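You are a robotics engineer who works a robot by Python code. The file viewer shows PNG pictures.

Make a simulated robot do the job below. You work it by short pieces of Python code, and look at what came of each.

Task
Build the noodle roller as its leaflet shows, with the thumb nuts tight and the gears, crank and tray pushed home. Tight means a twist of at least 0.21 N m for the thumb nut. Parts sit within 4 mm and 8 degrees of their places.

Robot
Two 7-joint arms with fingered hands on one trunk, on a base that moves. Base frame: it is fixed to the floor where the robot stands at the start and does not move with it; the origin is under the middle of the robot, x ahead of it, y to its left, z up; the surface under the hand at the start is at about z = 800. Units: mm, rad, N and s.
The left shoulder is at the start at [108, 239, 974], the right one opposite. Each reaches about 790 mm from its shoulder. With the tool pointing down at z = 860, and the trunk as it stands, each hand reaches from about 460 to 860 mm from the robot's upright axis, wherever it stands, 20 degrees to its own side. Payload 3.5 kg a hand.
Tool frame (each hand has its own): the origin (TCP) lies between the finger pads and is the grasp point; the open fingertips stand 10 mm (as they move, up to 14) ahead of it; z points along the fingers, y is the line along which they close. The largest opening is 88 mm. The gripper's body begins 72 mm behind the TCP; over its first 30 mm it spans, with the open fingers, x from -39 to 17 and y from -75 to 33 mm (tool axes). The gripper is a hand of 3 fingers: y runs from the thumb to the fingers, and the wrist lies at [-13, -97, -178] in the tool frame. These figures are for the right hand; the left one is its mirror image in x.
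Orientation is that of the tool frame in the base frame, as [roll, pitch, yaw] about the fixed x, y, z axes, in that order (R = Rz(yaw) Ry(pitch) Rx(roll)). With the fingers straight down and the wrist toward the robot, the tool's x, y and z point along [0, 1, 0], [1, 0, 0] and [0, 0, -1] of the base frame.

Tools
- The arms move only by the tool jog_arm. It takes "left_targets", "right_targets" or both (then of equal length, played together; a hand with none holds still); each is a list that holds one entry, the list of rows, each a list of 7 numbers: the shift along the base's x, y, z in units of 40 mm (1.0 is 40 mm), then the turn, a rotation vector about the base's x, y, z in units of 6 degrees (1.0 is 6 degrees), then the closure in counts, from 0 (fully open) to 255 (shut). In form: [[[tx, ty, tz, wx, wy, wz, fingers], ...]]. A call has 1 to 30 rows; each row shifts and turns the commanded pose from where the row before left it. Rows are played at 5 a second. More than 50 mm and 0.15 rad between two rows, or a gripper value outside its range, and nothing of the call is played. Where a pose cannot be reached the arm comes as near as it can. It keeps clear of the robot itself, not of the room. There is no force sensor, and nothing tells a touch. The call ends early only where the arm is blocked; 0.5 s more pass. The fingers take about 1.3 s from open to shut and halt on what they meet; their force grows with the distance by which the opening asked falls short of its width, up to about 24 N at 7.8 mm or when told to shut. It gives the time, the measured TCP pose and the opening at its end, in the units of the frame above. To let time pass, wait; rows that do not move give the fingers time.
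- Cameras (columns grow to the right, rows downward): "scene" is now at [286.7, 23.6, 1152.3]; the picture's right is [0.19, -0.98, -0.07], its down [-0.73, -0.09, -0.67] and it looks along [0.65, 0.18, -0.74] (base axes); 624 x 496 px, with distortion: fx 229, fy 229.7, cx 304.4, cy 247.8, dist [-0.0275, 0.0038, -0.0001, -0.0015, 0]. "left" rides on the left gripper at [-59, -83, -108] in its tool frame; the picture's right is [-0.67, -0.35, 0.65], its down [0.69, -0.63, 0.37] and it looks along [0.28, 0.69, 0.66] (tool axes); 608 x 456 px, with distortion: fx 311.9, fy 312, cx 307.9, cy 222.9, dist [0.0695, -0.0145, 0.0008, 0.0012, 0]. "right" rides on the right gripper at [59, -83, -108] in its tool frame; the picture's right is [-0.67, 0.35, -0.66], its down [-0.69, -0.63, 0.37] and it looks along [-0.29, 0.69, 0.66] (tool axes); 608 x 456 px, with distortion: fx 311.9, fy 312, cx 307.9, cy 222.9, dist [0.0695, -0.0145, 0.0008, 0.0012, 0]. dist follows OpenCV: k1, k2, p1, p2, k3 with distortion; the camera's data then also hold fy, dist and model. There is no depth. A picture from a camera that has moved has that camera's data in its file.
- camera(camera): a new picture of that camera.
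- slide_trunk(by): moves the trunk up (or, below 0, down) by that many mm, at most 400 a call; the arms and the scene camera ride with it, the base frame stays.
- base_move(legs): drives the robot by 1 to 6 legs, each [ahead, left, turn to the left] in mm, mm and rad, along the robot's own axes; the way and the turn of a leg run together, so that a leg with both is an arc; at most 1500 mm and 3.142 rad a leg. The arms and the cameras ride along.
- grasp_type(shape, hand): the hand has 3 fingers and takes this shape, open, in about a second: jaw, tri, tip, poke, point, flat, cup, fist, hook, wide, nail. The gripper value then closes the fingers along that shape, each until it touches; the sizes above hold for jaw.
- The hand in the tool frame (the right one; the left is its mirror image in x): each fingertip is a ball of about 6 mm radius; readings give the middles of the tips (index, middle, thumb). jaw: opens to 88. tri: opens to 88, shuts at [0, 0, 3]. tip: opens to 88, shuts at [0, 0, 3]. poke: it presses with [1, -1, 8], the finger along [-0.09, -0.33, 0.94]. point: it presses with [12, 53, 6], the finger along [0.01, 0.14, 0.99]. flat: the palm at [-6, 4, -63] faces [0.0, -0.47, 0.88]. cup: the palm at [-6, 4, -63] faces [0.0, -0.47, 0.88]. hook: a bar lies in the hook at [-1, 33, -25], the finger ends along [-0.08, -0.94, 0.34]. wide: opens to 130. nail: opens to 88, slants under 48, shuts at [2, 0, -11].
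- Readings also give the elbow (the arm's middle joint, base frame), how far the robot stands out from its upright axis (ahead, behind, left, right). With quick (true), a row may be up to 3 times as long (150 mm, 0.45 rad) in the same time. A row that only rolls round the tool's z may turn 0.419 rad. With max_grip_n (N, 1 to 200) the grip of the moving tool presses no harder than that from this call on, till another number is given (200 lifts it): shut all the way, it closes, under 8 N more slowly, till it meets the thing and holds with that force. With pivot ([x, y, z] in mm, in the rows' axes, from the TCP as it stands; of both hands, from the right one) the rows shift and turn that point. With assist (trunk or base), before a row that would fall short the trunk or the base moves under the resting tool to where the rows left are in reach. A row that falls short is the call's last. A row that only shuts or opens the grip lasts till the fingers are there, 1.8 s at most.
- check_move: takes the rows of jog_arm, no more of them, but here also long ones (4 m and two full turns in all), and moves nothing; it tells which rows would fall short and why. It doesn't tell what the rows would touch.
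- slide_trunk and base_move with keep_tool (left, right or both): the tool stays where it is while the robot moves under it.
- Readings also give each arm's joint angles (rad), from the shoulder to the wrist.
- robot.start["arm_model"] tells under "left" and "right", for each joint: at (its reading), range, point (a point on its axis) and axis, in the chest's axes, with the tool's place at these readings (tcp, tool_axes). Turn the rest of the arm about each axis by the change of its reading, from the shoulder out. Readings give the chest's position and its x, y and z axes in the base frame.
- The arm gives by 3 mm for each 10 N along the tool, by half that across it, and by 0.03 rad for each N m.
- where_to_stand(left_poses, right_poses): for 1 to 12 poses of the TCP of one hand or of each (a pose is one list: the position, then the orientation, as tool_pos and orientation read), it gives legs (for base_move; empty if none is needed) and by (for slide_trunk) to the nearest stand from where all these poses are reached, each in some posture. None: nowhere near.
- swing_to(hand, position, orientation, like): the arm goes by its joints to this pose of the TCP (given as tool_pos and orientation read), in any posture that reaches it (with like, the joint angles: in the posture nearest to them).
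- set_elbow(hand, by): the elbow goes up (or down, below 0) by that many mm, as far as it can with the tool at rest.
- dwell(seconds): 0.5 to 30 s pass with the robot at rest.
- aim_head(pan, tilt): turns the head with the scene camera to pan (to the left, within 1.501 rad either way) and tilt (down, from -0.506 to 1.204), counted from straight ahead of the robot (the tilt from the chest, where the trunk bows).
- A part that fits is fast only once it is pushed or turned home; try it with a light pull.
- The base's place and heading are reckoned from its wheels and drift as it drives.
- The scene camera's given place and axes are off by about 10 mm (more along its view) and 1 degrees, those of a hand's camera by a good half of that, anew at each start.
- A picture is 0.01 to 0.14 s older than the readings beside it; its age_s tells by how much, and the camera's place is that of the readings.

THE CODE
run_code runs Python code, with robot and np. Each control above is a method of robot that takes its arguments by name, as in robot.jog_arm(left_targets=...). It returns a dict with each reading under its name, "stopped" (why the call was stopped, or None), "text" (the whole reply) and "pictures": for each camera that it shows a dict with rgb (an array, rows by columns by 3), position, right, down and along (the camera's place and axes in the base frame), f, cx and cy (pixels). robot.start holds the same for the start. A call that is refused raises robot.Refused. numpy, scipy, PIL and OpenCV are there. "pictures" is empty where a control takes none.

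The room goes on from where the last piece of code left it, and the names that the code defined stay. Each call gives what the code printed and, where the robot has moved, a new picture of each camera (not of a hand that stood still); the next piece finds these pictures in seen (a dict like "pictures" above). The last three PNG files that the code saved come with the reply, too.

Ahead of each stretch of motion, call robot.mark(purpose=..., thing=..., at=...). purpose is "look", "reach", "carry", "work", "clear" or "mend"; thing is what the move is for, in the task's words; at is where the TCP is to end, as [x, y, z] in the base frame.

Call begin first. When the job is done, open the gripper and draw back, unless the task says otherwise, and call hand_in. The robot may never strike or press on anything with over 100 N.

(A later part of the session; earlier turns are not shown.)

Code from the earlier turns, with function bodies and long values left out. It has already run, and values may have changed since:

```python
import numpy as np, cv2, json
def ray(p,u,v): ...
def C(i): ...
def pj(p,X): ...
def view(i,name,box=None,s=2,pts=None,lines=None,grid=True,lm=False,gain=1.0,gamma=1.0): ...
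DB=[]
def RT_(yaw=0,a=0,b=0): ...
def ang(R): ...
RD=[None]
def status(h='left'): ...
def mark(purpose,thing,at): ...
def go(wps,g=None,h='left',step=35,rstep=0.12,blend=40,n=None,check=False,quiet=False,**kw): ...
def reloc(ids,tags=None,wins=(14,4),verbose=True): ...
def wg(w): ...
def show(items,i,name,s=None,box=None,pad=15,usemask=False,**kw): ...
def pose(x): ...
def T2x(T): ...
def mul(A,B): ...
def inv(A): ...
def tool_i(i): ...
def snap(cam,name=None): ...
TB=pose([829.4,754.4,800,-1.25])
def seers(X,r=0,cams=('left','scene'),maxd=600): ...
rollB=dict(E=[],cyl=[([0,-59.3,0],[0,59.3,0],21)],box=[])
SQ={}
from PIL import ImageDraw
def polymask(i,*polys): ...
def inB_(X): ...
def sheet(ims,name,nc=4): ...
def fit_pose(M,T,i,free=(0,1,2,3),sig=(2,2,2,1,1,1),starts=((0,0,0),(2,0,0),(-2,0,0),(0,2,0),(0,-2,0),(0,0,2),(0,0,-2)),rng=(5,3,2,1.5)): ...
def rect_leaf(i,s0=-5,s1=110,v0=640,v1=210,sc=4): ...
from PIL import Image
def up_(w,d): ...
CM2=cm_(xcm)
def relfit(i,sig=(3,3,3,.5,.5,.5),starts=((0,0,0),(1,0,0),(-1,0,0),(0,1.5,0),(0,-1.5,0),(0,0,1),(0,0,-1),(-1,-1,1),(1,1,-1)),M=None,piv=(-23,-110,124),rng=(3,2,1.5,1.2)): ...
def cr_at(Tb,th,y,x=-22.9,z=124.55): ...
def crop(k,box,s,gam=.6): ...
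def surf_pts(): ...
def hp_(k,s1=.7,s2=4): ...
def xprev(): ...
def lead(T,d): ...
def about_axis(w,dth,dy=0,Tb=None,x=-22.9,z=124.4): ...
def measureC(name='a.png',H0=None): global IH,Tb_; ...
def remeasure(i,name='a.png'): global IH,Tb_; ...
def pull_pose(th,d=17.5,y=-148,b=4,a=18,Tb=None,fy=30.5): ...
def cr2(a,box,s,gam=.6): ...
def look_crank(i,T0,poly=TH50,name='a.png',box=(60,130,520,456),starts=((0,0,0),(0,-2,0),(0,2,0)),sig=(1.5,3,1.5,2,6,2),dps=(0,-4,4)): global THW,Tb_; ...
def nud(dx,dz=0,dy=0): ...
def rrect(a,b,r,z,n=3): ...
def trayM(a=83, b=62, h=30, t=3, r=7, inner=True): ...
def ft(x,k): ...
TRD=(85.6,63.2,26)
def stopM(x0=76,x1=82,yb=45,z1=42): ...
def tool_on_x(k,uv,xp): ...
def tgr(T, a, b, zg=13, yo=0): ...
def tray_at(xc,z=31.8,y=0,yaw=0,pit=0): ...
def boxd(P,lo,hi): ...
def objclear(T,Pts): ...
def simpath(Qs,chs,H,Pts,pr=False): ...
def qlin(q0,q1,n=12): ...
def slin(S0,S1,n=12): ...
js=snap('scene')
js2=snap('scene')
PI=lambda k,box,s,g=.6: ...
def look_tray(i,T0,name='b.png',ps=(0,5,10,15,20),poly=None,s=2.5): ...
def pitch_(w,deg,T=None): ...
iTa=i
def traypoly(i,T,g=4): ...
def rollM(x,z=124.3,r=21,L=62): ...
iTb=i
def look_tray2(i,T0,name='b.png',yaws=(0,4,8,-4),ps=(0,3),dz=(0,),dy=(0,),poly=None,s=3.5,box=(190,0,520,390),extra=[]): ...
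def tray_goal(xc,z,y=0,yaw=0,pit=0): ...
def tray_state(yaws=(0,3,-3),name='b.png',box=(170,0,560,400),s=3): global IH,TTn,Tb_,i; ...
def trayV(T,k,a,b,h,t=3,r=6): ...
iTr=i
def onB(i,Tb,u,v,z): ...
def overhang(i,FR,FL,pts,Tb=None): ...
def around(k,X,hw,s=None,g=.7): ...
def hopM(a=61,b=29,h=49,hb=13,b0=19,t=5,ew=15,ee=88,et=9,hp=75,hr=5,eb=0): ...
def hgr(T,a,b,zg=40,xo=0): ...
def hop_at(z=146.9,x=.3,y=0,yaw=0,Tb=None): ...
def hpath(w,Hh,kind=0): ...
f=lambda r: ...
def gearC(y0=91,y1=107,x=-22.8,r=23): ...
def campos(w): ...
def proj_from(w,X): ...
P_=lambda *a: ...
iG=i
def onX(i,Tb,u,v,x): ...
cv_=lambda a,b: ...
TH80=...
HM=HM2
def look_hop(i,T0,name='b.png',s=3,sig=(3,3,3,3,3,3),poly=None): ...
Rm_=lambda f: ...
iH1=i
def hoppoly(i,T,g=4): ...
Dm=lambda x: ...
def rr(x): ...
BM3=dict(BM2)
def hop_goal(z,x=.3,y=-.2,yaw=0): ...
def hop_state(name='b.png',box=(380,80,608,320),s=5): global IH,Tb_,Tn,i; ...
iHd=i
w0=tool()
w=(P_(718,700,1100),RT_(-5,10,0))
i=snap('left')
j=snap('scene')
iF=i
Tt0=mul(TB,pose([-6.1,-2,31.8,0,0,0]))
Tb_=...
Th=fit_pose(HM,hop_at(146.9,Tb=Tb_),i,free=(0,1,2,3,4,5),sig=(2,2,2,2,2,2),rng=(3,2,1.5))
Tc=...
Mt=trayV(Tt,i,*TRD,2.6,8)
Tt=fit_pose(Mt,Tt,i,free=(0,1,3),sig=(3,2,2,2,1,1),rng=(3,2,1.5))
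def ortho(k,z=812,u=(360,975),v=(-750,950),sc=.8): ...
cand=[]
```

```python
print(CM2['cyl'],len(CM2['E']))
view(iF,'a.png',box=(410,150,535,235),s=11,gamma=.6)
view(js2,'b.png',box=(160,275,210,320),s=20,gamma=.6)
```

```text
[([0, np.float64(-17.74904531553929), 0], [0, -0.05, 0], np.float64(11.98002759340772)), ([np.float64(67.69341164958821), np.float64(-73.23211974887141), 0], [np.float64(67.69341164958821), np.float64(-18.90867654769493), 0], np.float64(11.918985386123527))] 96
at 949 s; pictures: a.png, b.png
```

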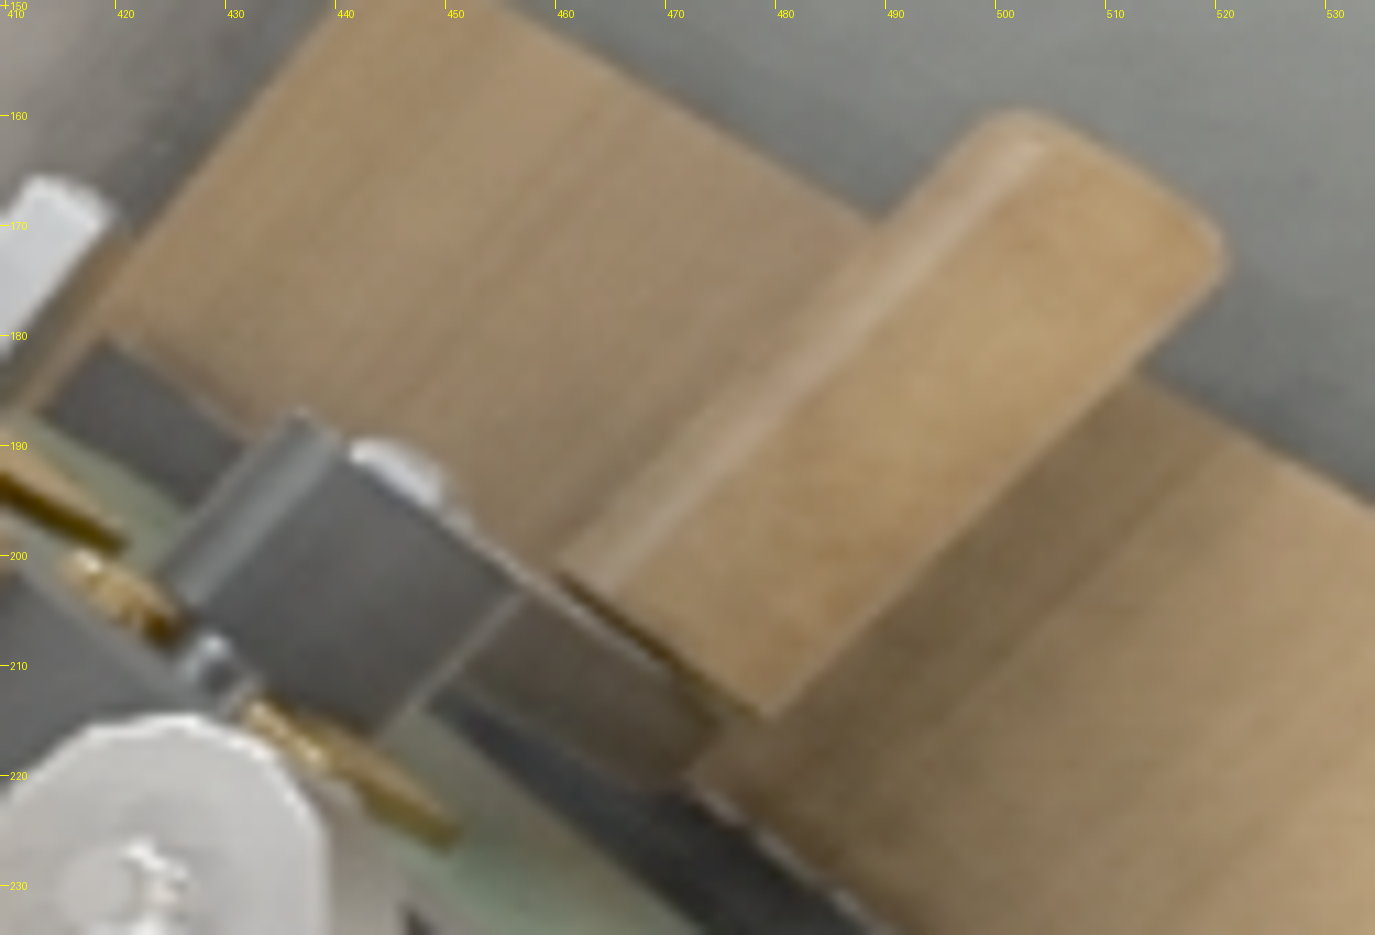

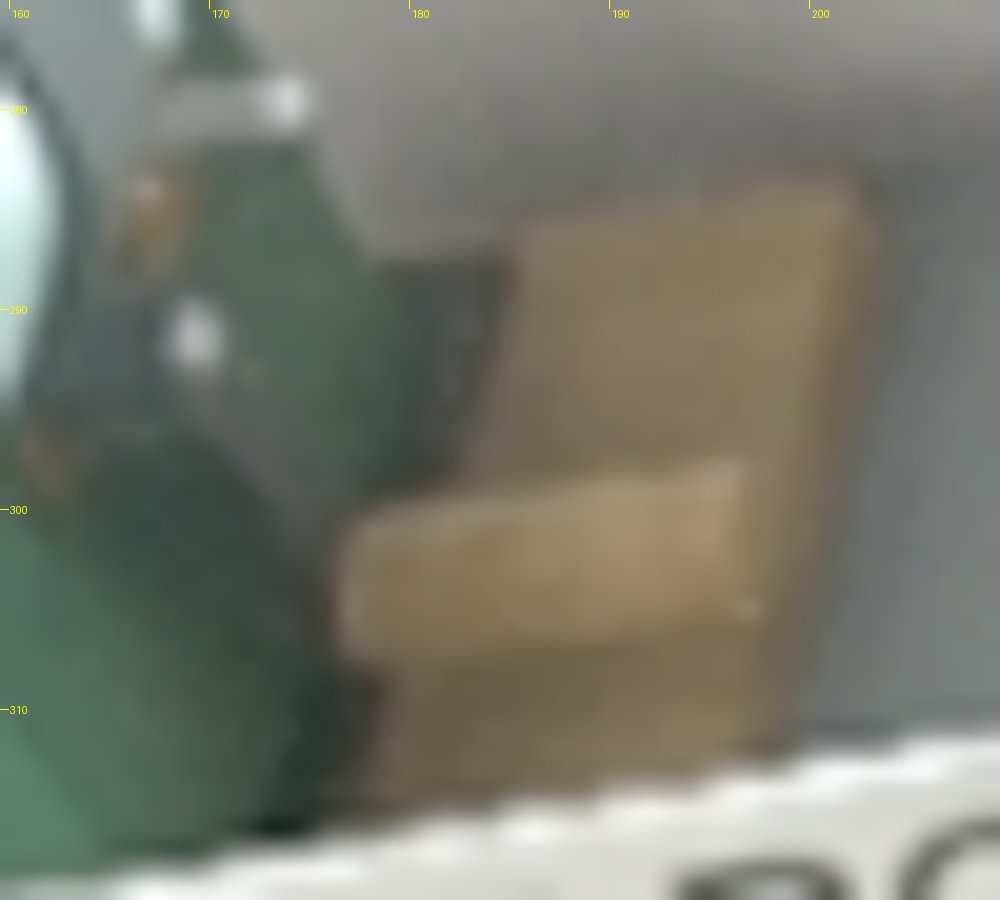

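```python
def bearing(k,Tb,u,v):
    p=C(k);o=Tb[1].T@(np.array(p['position'])-Tb[0]);d=Tb[1].T@ray(p,u,v);return o,np.arctan2(d[2],d[0])
o,a1=bearing(iF,Tb_,479,214.5);_,a2=bearing(iF,Tb_,519.5,175.5);_,b1=bearing(iF,Tb_,460.5,200.5);_,b2=bearing(iF,Tb_,498,161)
print(o.round(1),np.degrees([a1,a2,b1,b2]).round(2))
am=(a1+a2+b1+b2)/4;half=abs((a1+a2)-(b1+b2))/4
ths=np.radians(np.arange(70,100,.05));X=-22.8+67.7*np.cos(ths);Z=124.3-67.7*np.sin(ths)
k=np.argmin(abs(np.arctan2(Z-o[2],X-o[0])-am));D=np.hypot(X[k]-o[0],Z[k]-o[2]);print('angle',np.degrees(ths[k]).round(1),'handle',X[k].round(1),Z[k].round(1),'radius seen',(D*np.sin(half)).round(1))
_,t1=bearing(iF,Tb_,441.5,190.5);_,t2=bearing(iF,Tb_,450,195);tm=(t1+t2)/2;print('tip x at z124.3',o[0]+(124.3-o[2])/np.tan(tm))
o,a1=bearing(js2,TB,187,299);_,a2=bearing(js2,TB,187,307);am2=(a1+a2)/2;k=np.argmin(abs(np.arctan2(Z-o[2],X-o[0])-am2));print('scene angle',np.degrees(ths[k]).round(1))
_,t1=bearing(js2,TB,169.2,291.5);print('scene tip z at x=-22.8',o[2]+(-22.8-o[0])*np.tan(t1))
```

```text
[-200.7 -124.7  391. ] [-62.05 -62.28 -58.59 -58.7 ]
angle 80.2 handle -11.3 57.6 radius seen 11.8
tip x at z124.3 -21.32867900512116
scene angle 81.9
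scene tip z at x=-22.8 127.16003799629499
at 949 s; pictures: none, as the robot has not moved
```

```python
print(list(DB[420]['rd'].keys()))
ims=[]
for k in range(404,427):
    if DB[k]['rgb'].shape[1]!=608: continue
    rd=DB[k]['rd'];t,R=tool_i(k);tb=inB_(t)
    tt=[rd.get(n) for n in rd if 'time' in n or n=='t']
    print(k,tt,np.round(tb,1),rd['left_width'],ang(R).round(1))
    im=PI(k,(60,130,460,456),1.1,.65);ImageDraw.Draw(im).text((5,5),f'{k} {tt} w{rd["left_width"]}',fill=(255,255,0));ims.append(im)
sheet(ims,'a.png',4)
```

```text
['stopped', 'text', 'time_s', 'left_tool_pos', 'left_orientation', 'left_width', 'left_shape', 'left_fingertips', 'left_joint angles', 'left_elbow', 'right_tool_pos', 'right_orientation', 'right_width', 'right_shape', 'right_fingertips', 'right_joint angles', 'right_elbow', 'trunk travel left (down, up)', 'robot x, y, heading', 'stands out', 'chest position', 'chest axes', 'head pan, tilt']
406 [853.6] [  46.2 -138.2  919.2] 17.1 [-4.9 14.5  1.4]
407 [855.6] [  36.7 -136.   891.6] 15.8 [-9.9 11.5 24.5]
408 [857.1] [  33.  -123.5  884.6] 17.2 [-10.6  10.3  32.5]
409 [858.3] [  32.7 -123.4  884.8] 32.8 [-10.7  10.2  32.5]
410 [859.9] [  15.2 -151.7  904.1] 48.5 [-4.4 18.2 10.4]
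411 [861.9] [ -36.3 -153.2  861.5] 48.7 [-2.1 18.1  4.6]
412 [861.9] [ -36.3 -153.2  861.6] 48.7 [-2.1 18.1  4.5]
413 [861.9] [ -36.3 -153.2  861.6] 48.7 [-2.1 18.1  4.5]
415 [879.9] [ -19.8 -137.   841.4] 8.9 [-2.3 20.   2.3]
416 [879.9] [ -19.8 -137.   841.4] 8.9 [-2.3 20.   2.3]
418 [882.8] [ -20.  -135.8  843. ] 44.3 [-2.2 20.   2.3]
419 [883.8] [ -20.  -135.8  843. ] 44.5 [-2.2 20.   2.3]
420 [884.8] [ -20.  -135.8  843.1] 44.5 [-2.2 20.   2.3]
422 [886.4] [  -4.1 -172.5  921.9] 44.4 [-1.6 23.8  7.5]
424 [888.3] [ -27.8 -143.6  862.9] 44.4 [-2.2 20.2  4.4]
426 [888.3] [ -27.8 -143.6  862.9] 44.4 [-2.2 20.2  4.4]
at 949 s; pictures: a.png
```

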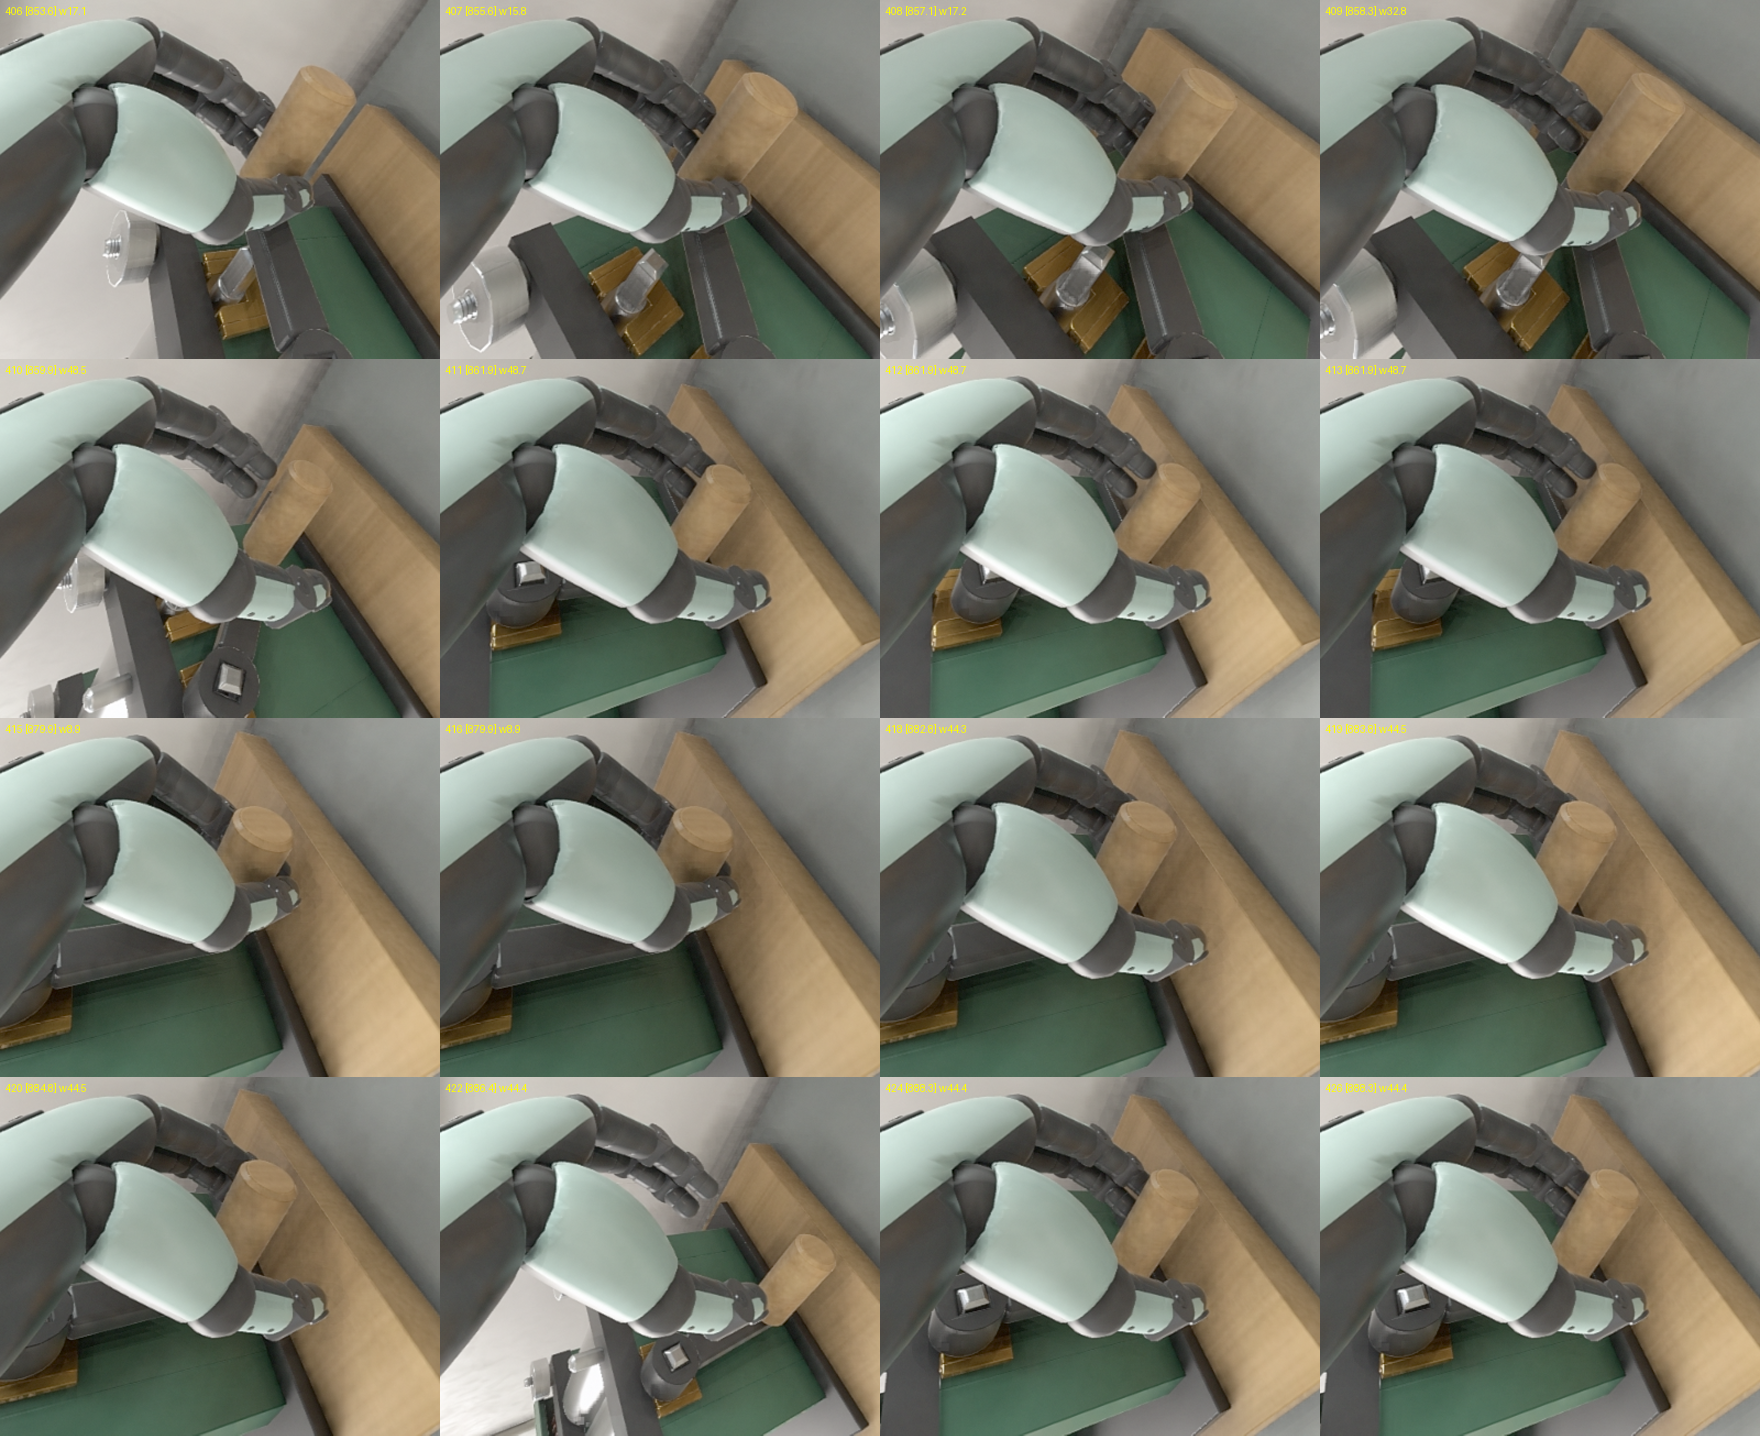

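```python
box=(165,280,205,315)
ims=[]
for k in (421,423,425,428):
    view(k,'t.png',box=box,s=14,gamma=.6);im=Image.open('t.png').copy();d=ImageDraw.Draw(im);d.text((5,400),str(k),fill=(255,255,255))
    for th,c in ((80,(255,0,0)),(90,(0,255,0))):
        cx,cz=-22.8+67.7*np.cos(np.radians(th)),124.3-67.7*np.sin(np.radians(th))
        for t_ in np.radians(np.arange(0,360,15)):
            p=pj(C(k),(TB[0]+TB[1]@[cx+11.9*np.cos(t_),-162,cz+11.9*np.sin(t_)])[None])[0];p=(p+.5-box[:2])*14;d.ellipse([p[0]-1,p[1]-1,p[0]+1,p[1]+1],fill=c)
    ims.append(im)
sheet(ims,'a.png',2)
view(iG,'b.png',box=(470,35,560,120),s=11,gamma=.6)
```

```text
at 949 s; pictures: t.png, a.png, b.png
```

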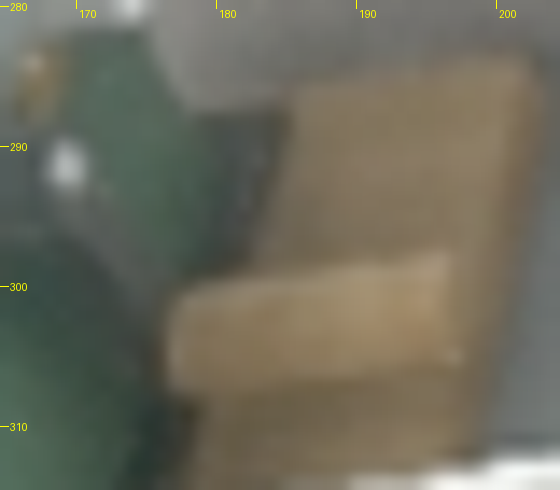

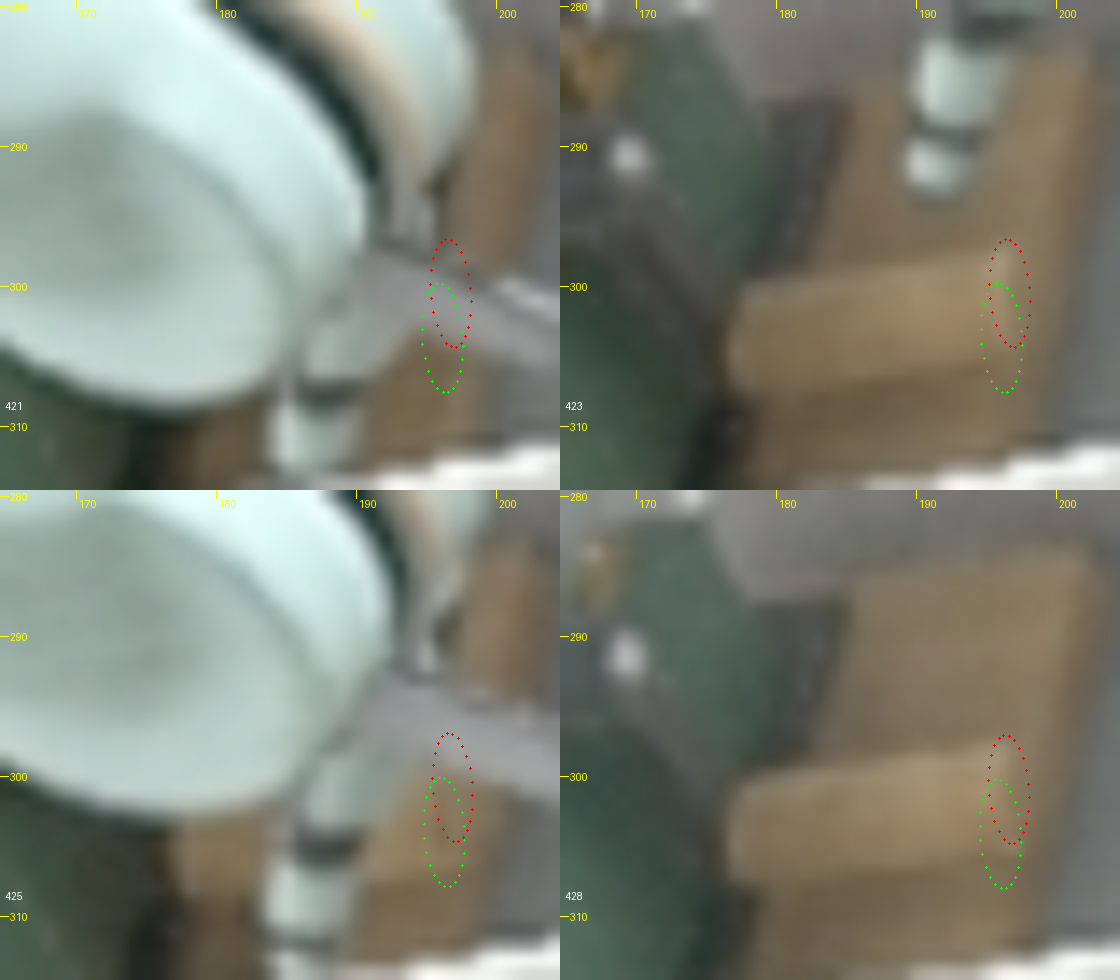

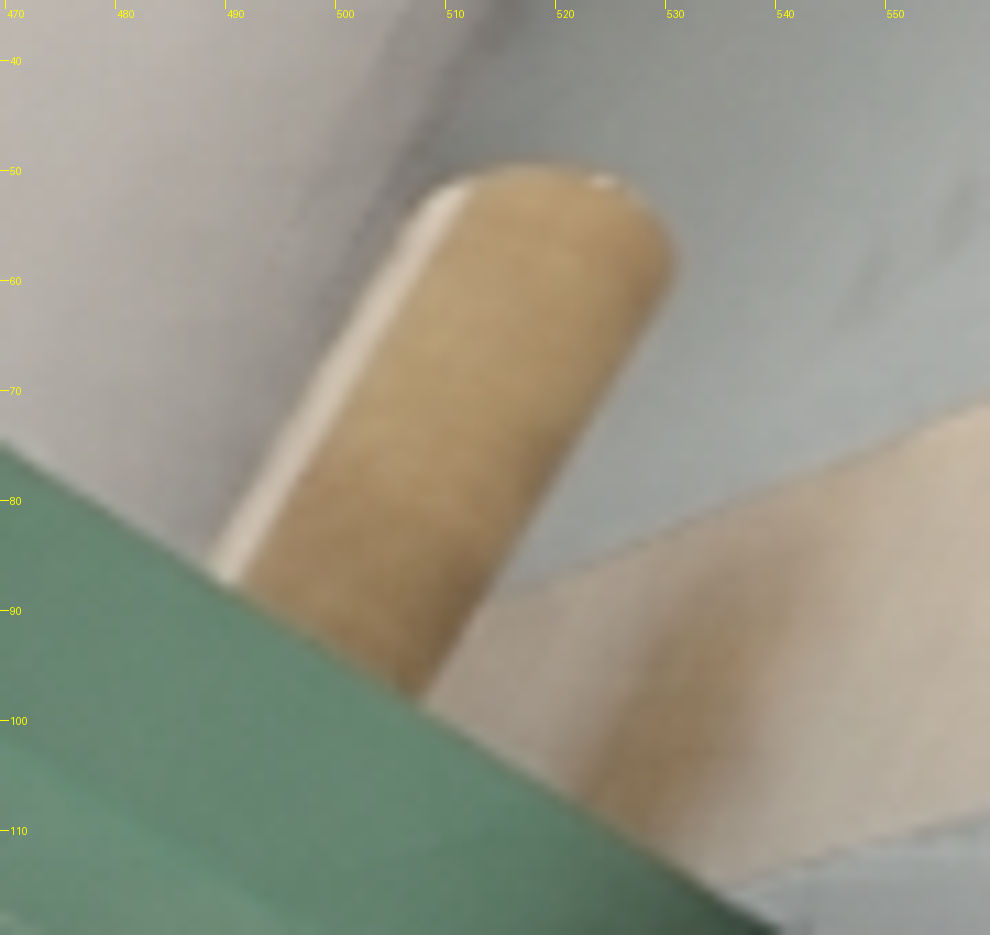

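```python
print(SQ)
# front roller and crank hub height over the last minute, from the hand pictures
for k in (iTa,iTb,iTr,iG,iH1,iHd,iF): print(k,DB[k]['rd']['time_s'])
status();print(RD[0]['right_width'],RD[0]['right_tool_pos'],RD[0]['left_shape'])
```

```text
{'F': array([-22.7 , 124.3 , -10.7 , 112.5 ,   8.15,   1.4 ]), 'R': array([ 21.8 , 124.3 ,  -9.6 , 112.5 ,   8.15,   1.4 ])}
437 904.0
438 908.4
445 915.2
448 921.2
455 939.7
461 946.4
462 948.7
left tcp [ 717.25  700.71 1099.96] ang [-4.57  9.98 -0.32] w 80.1 q [1.349, 1.97, -1.332, 2.044, 1.576, -1.244, 1.232] elb [ 401.  875. 1321.] rob [123.57 430.5  -25.32] tr [-289.0, 166.0] t 948.7  
87.8 [128.4, -210.6, 1143.6] jaw
at 949 s; pictures: none, as the robot has not moved
```

Request:
hand_in()

```text
Handed in.
```

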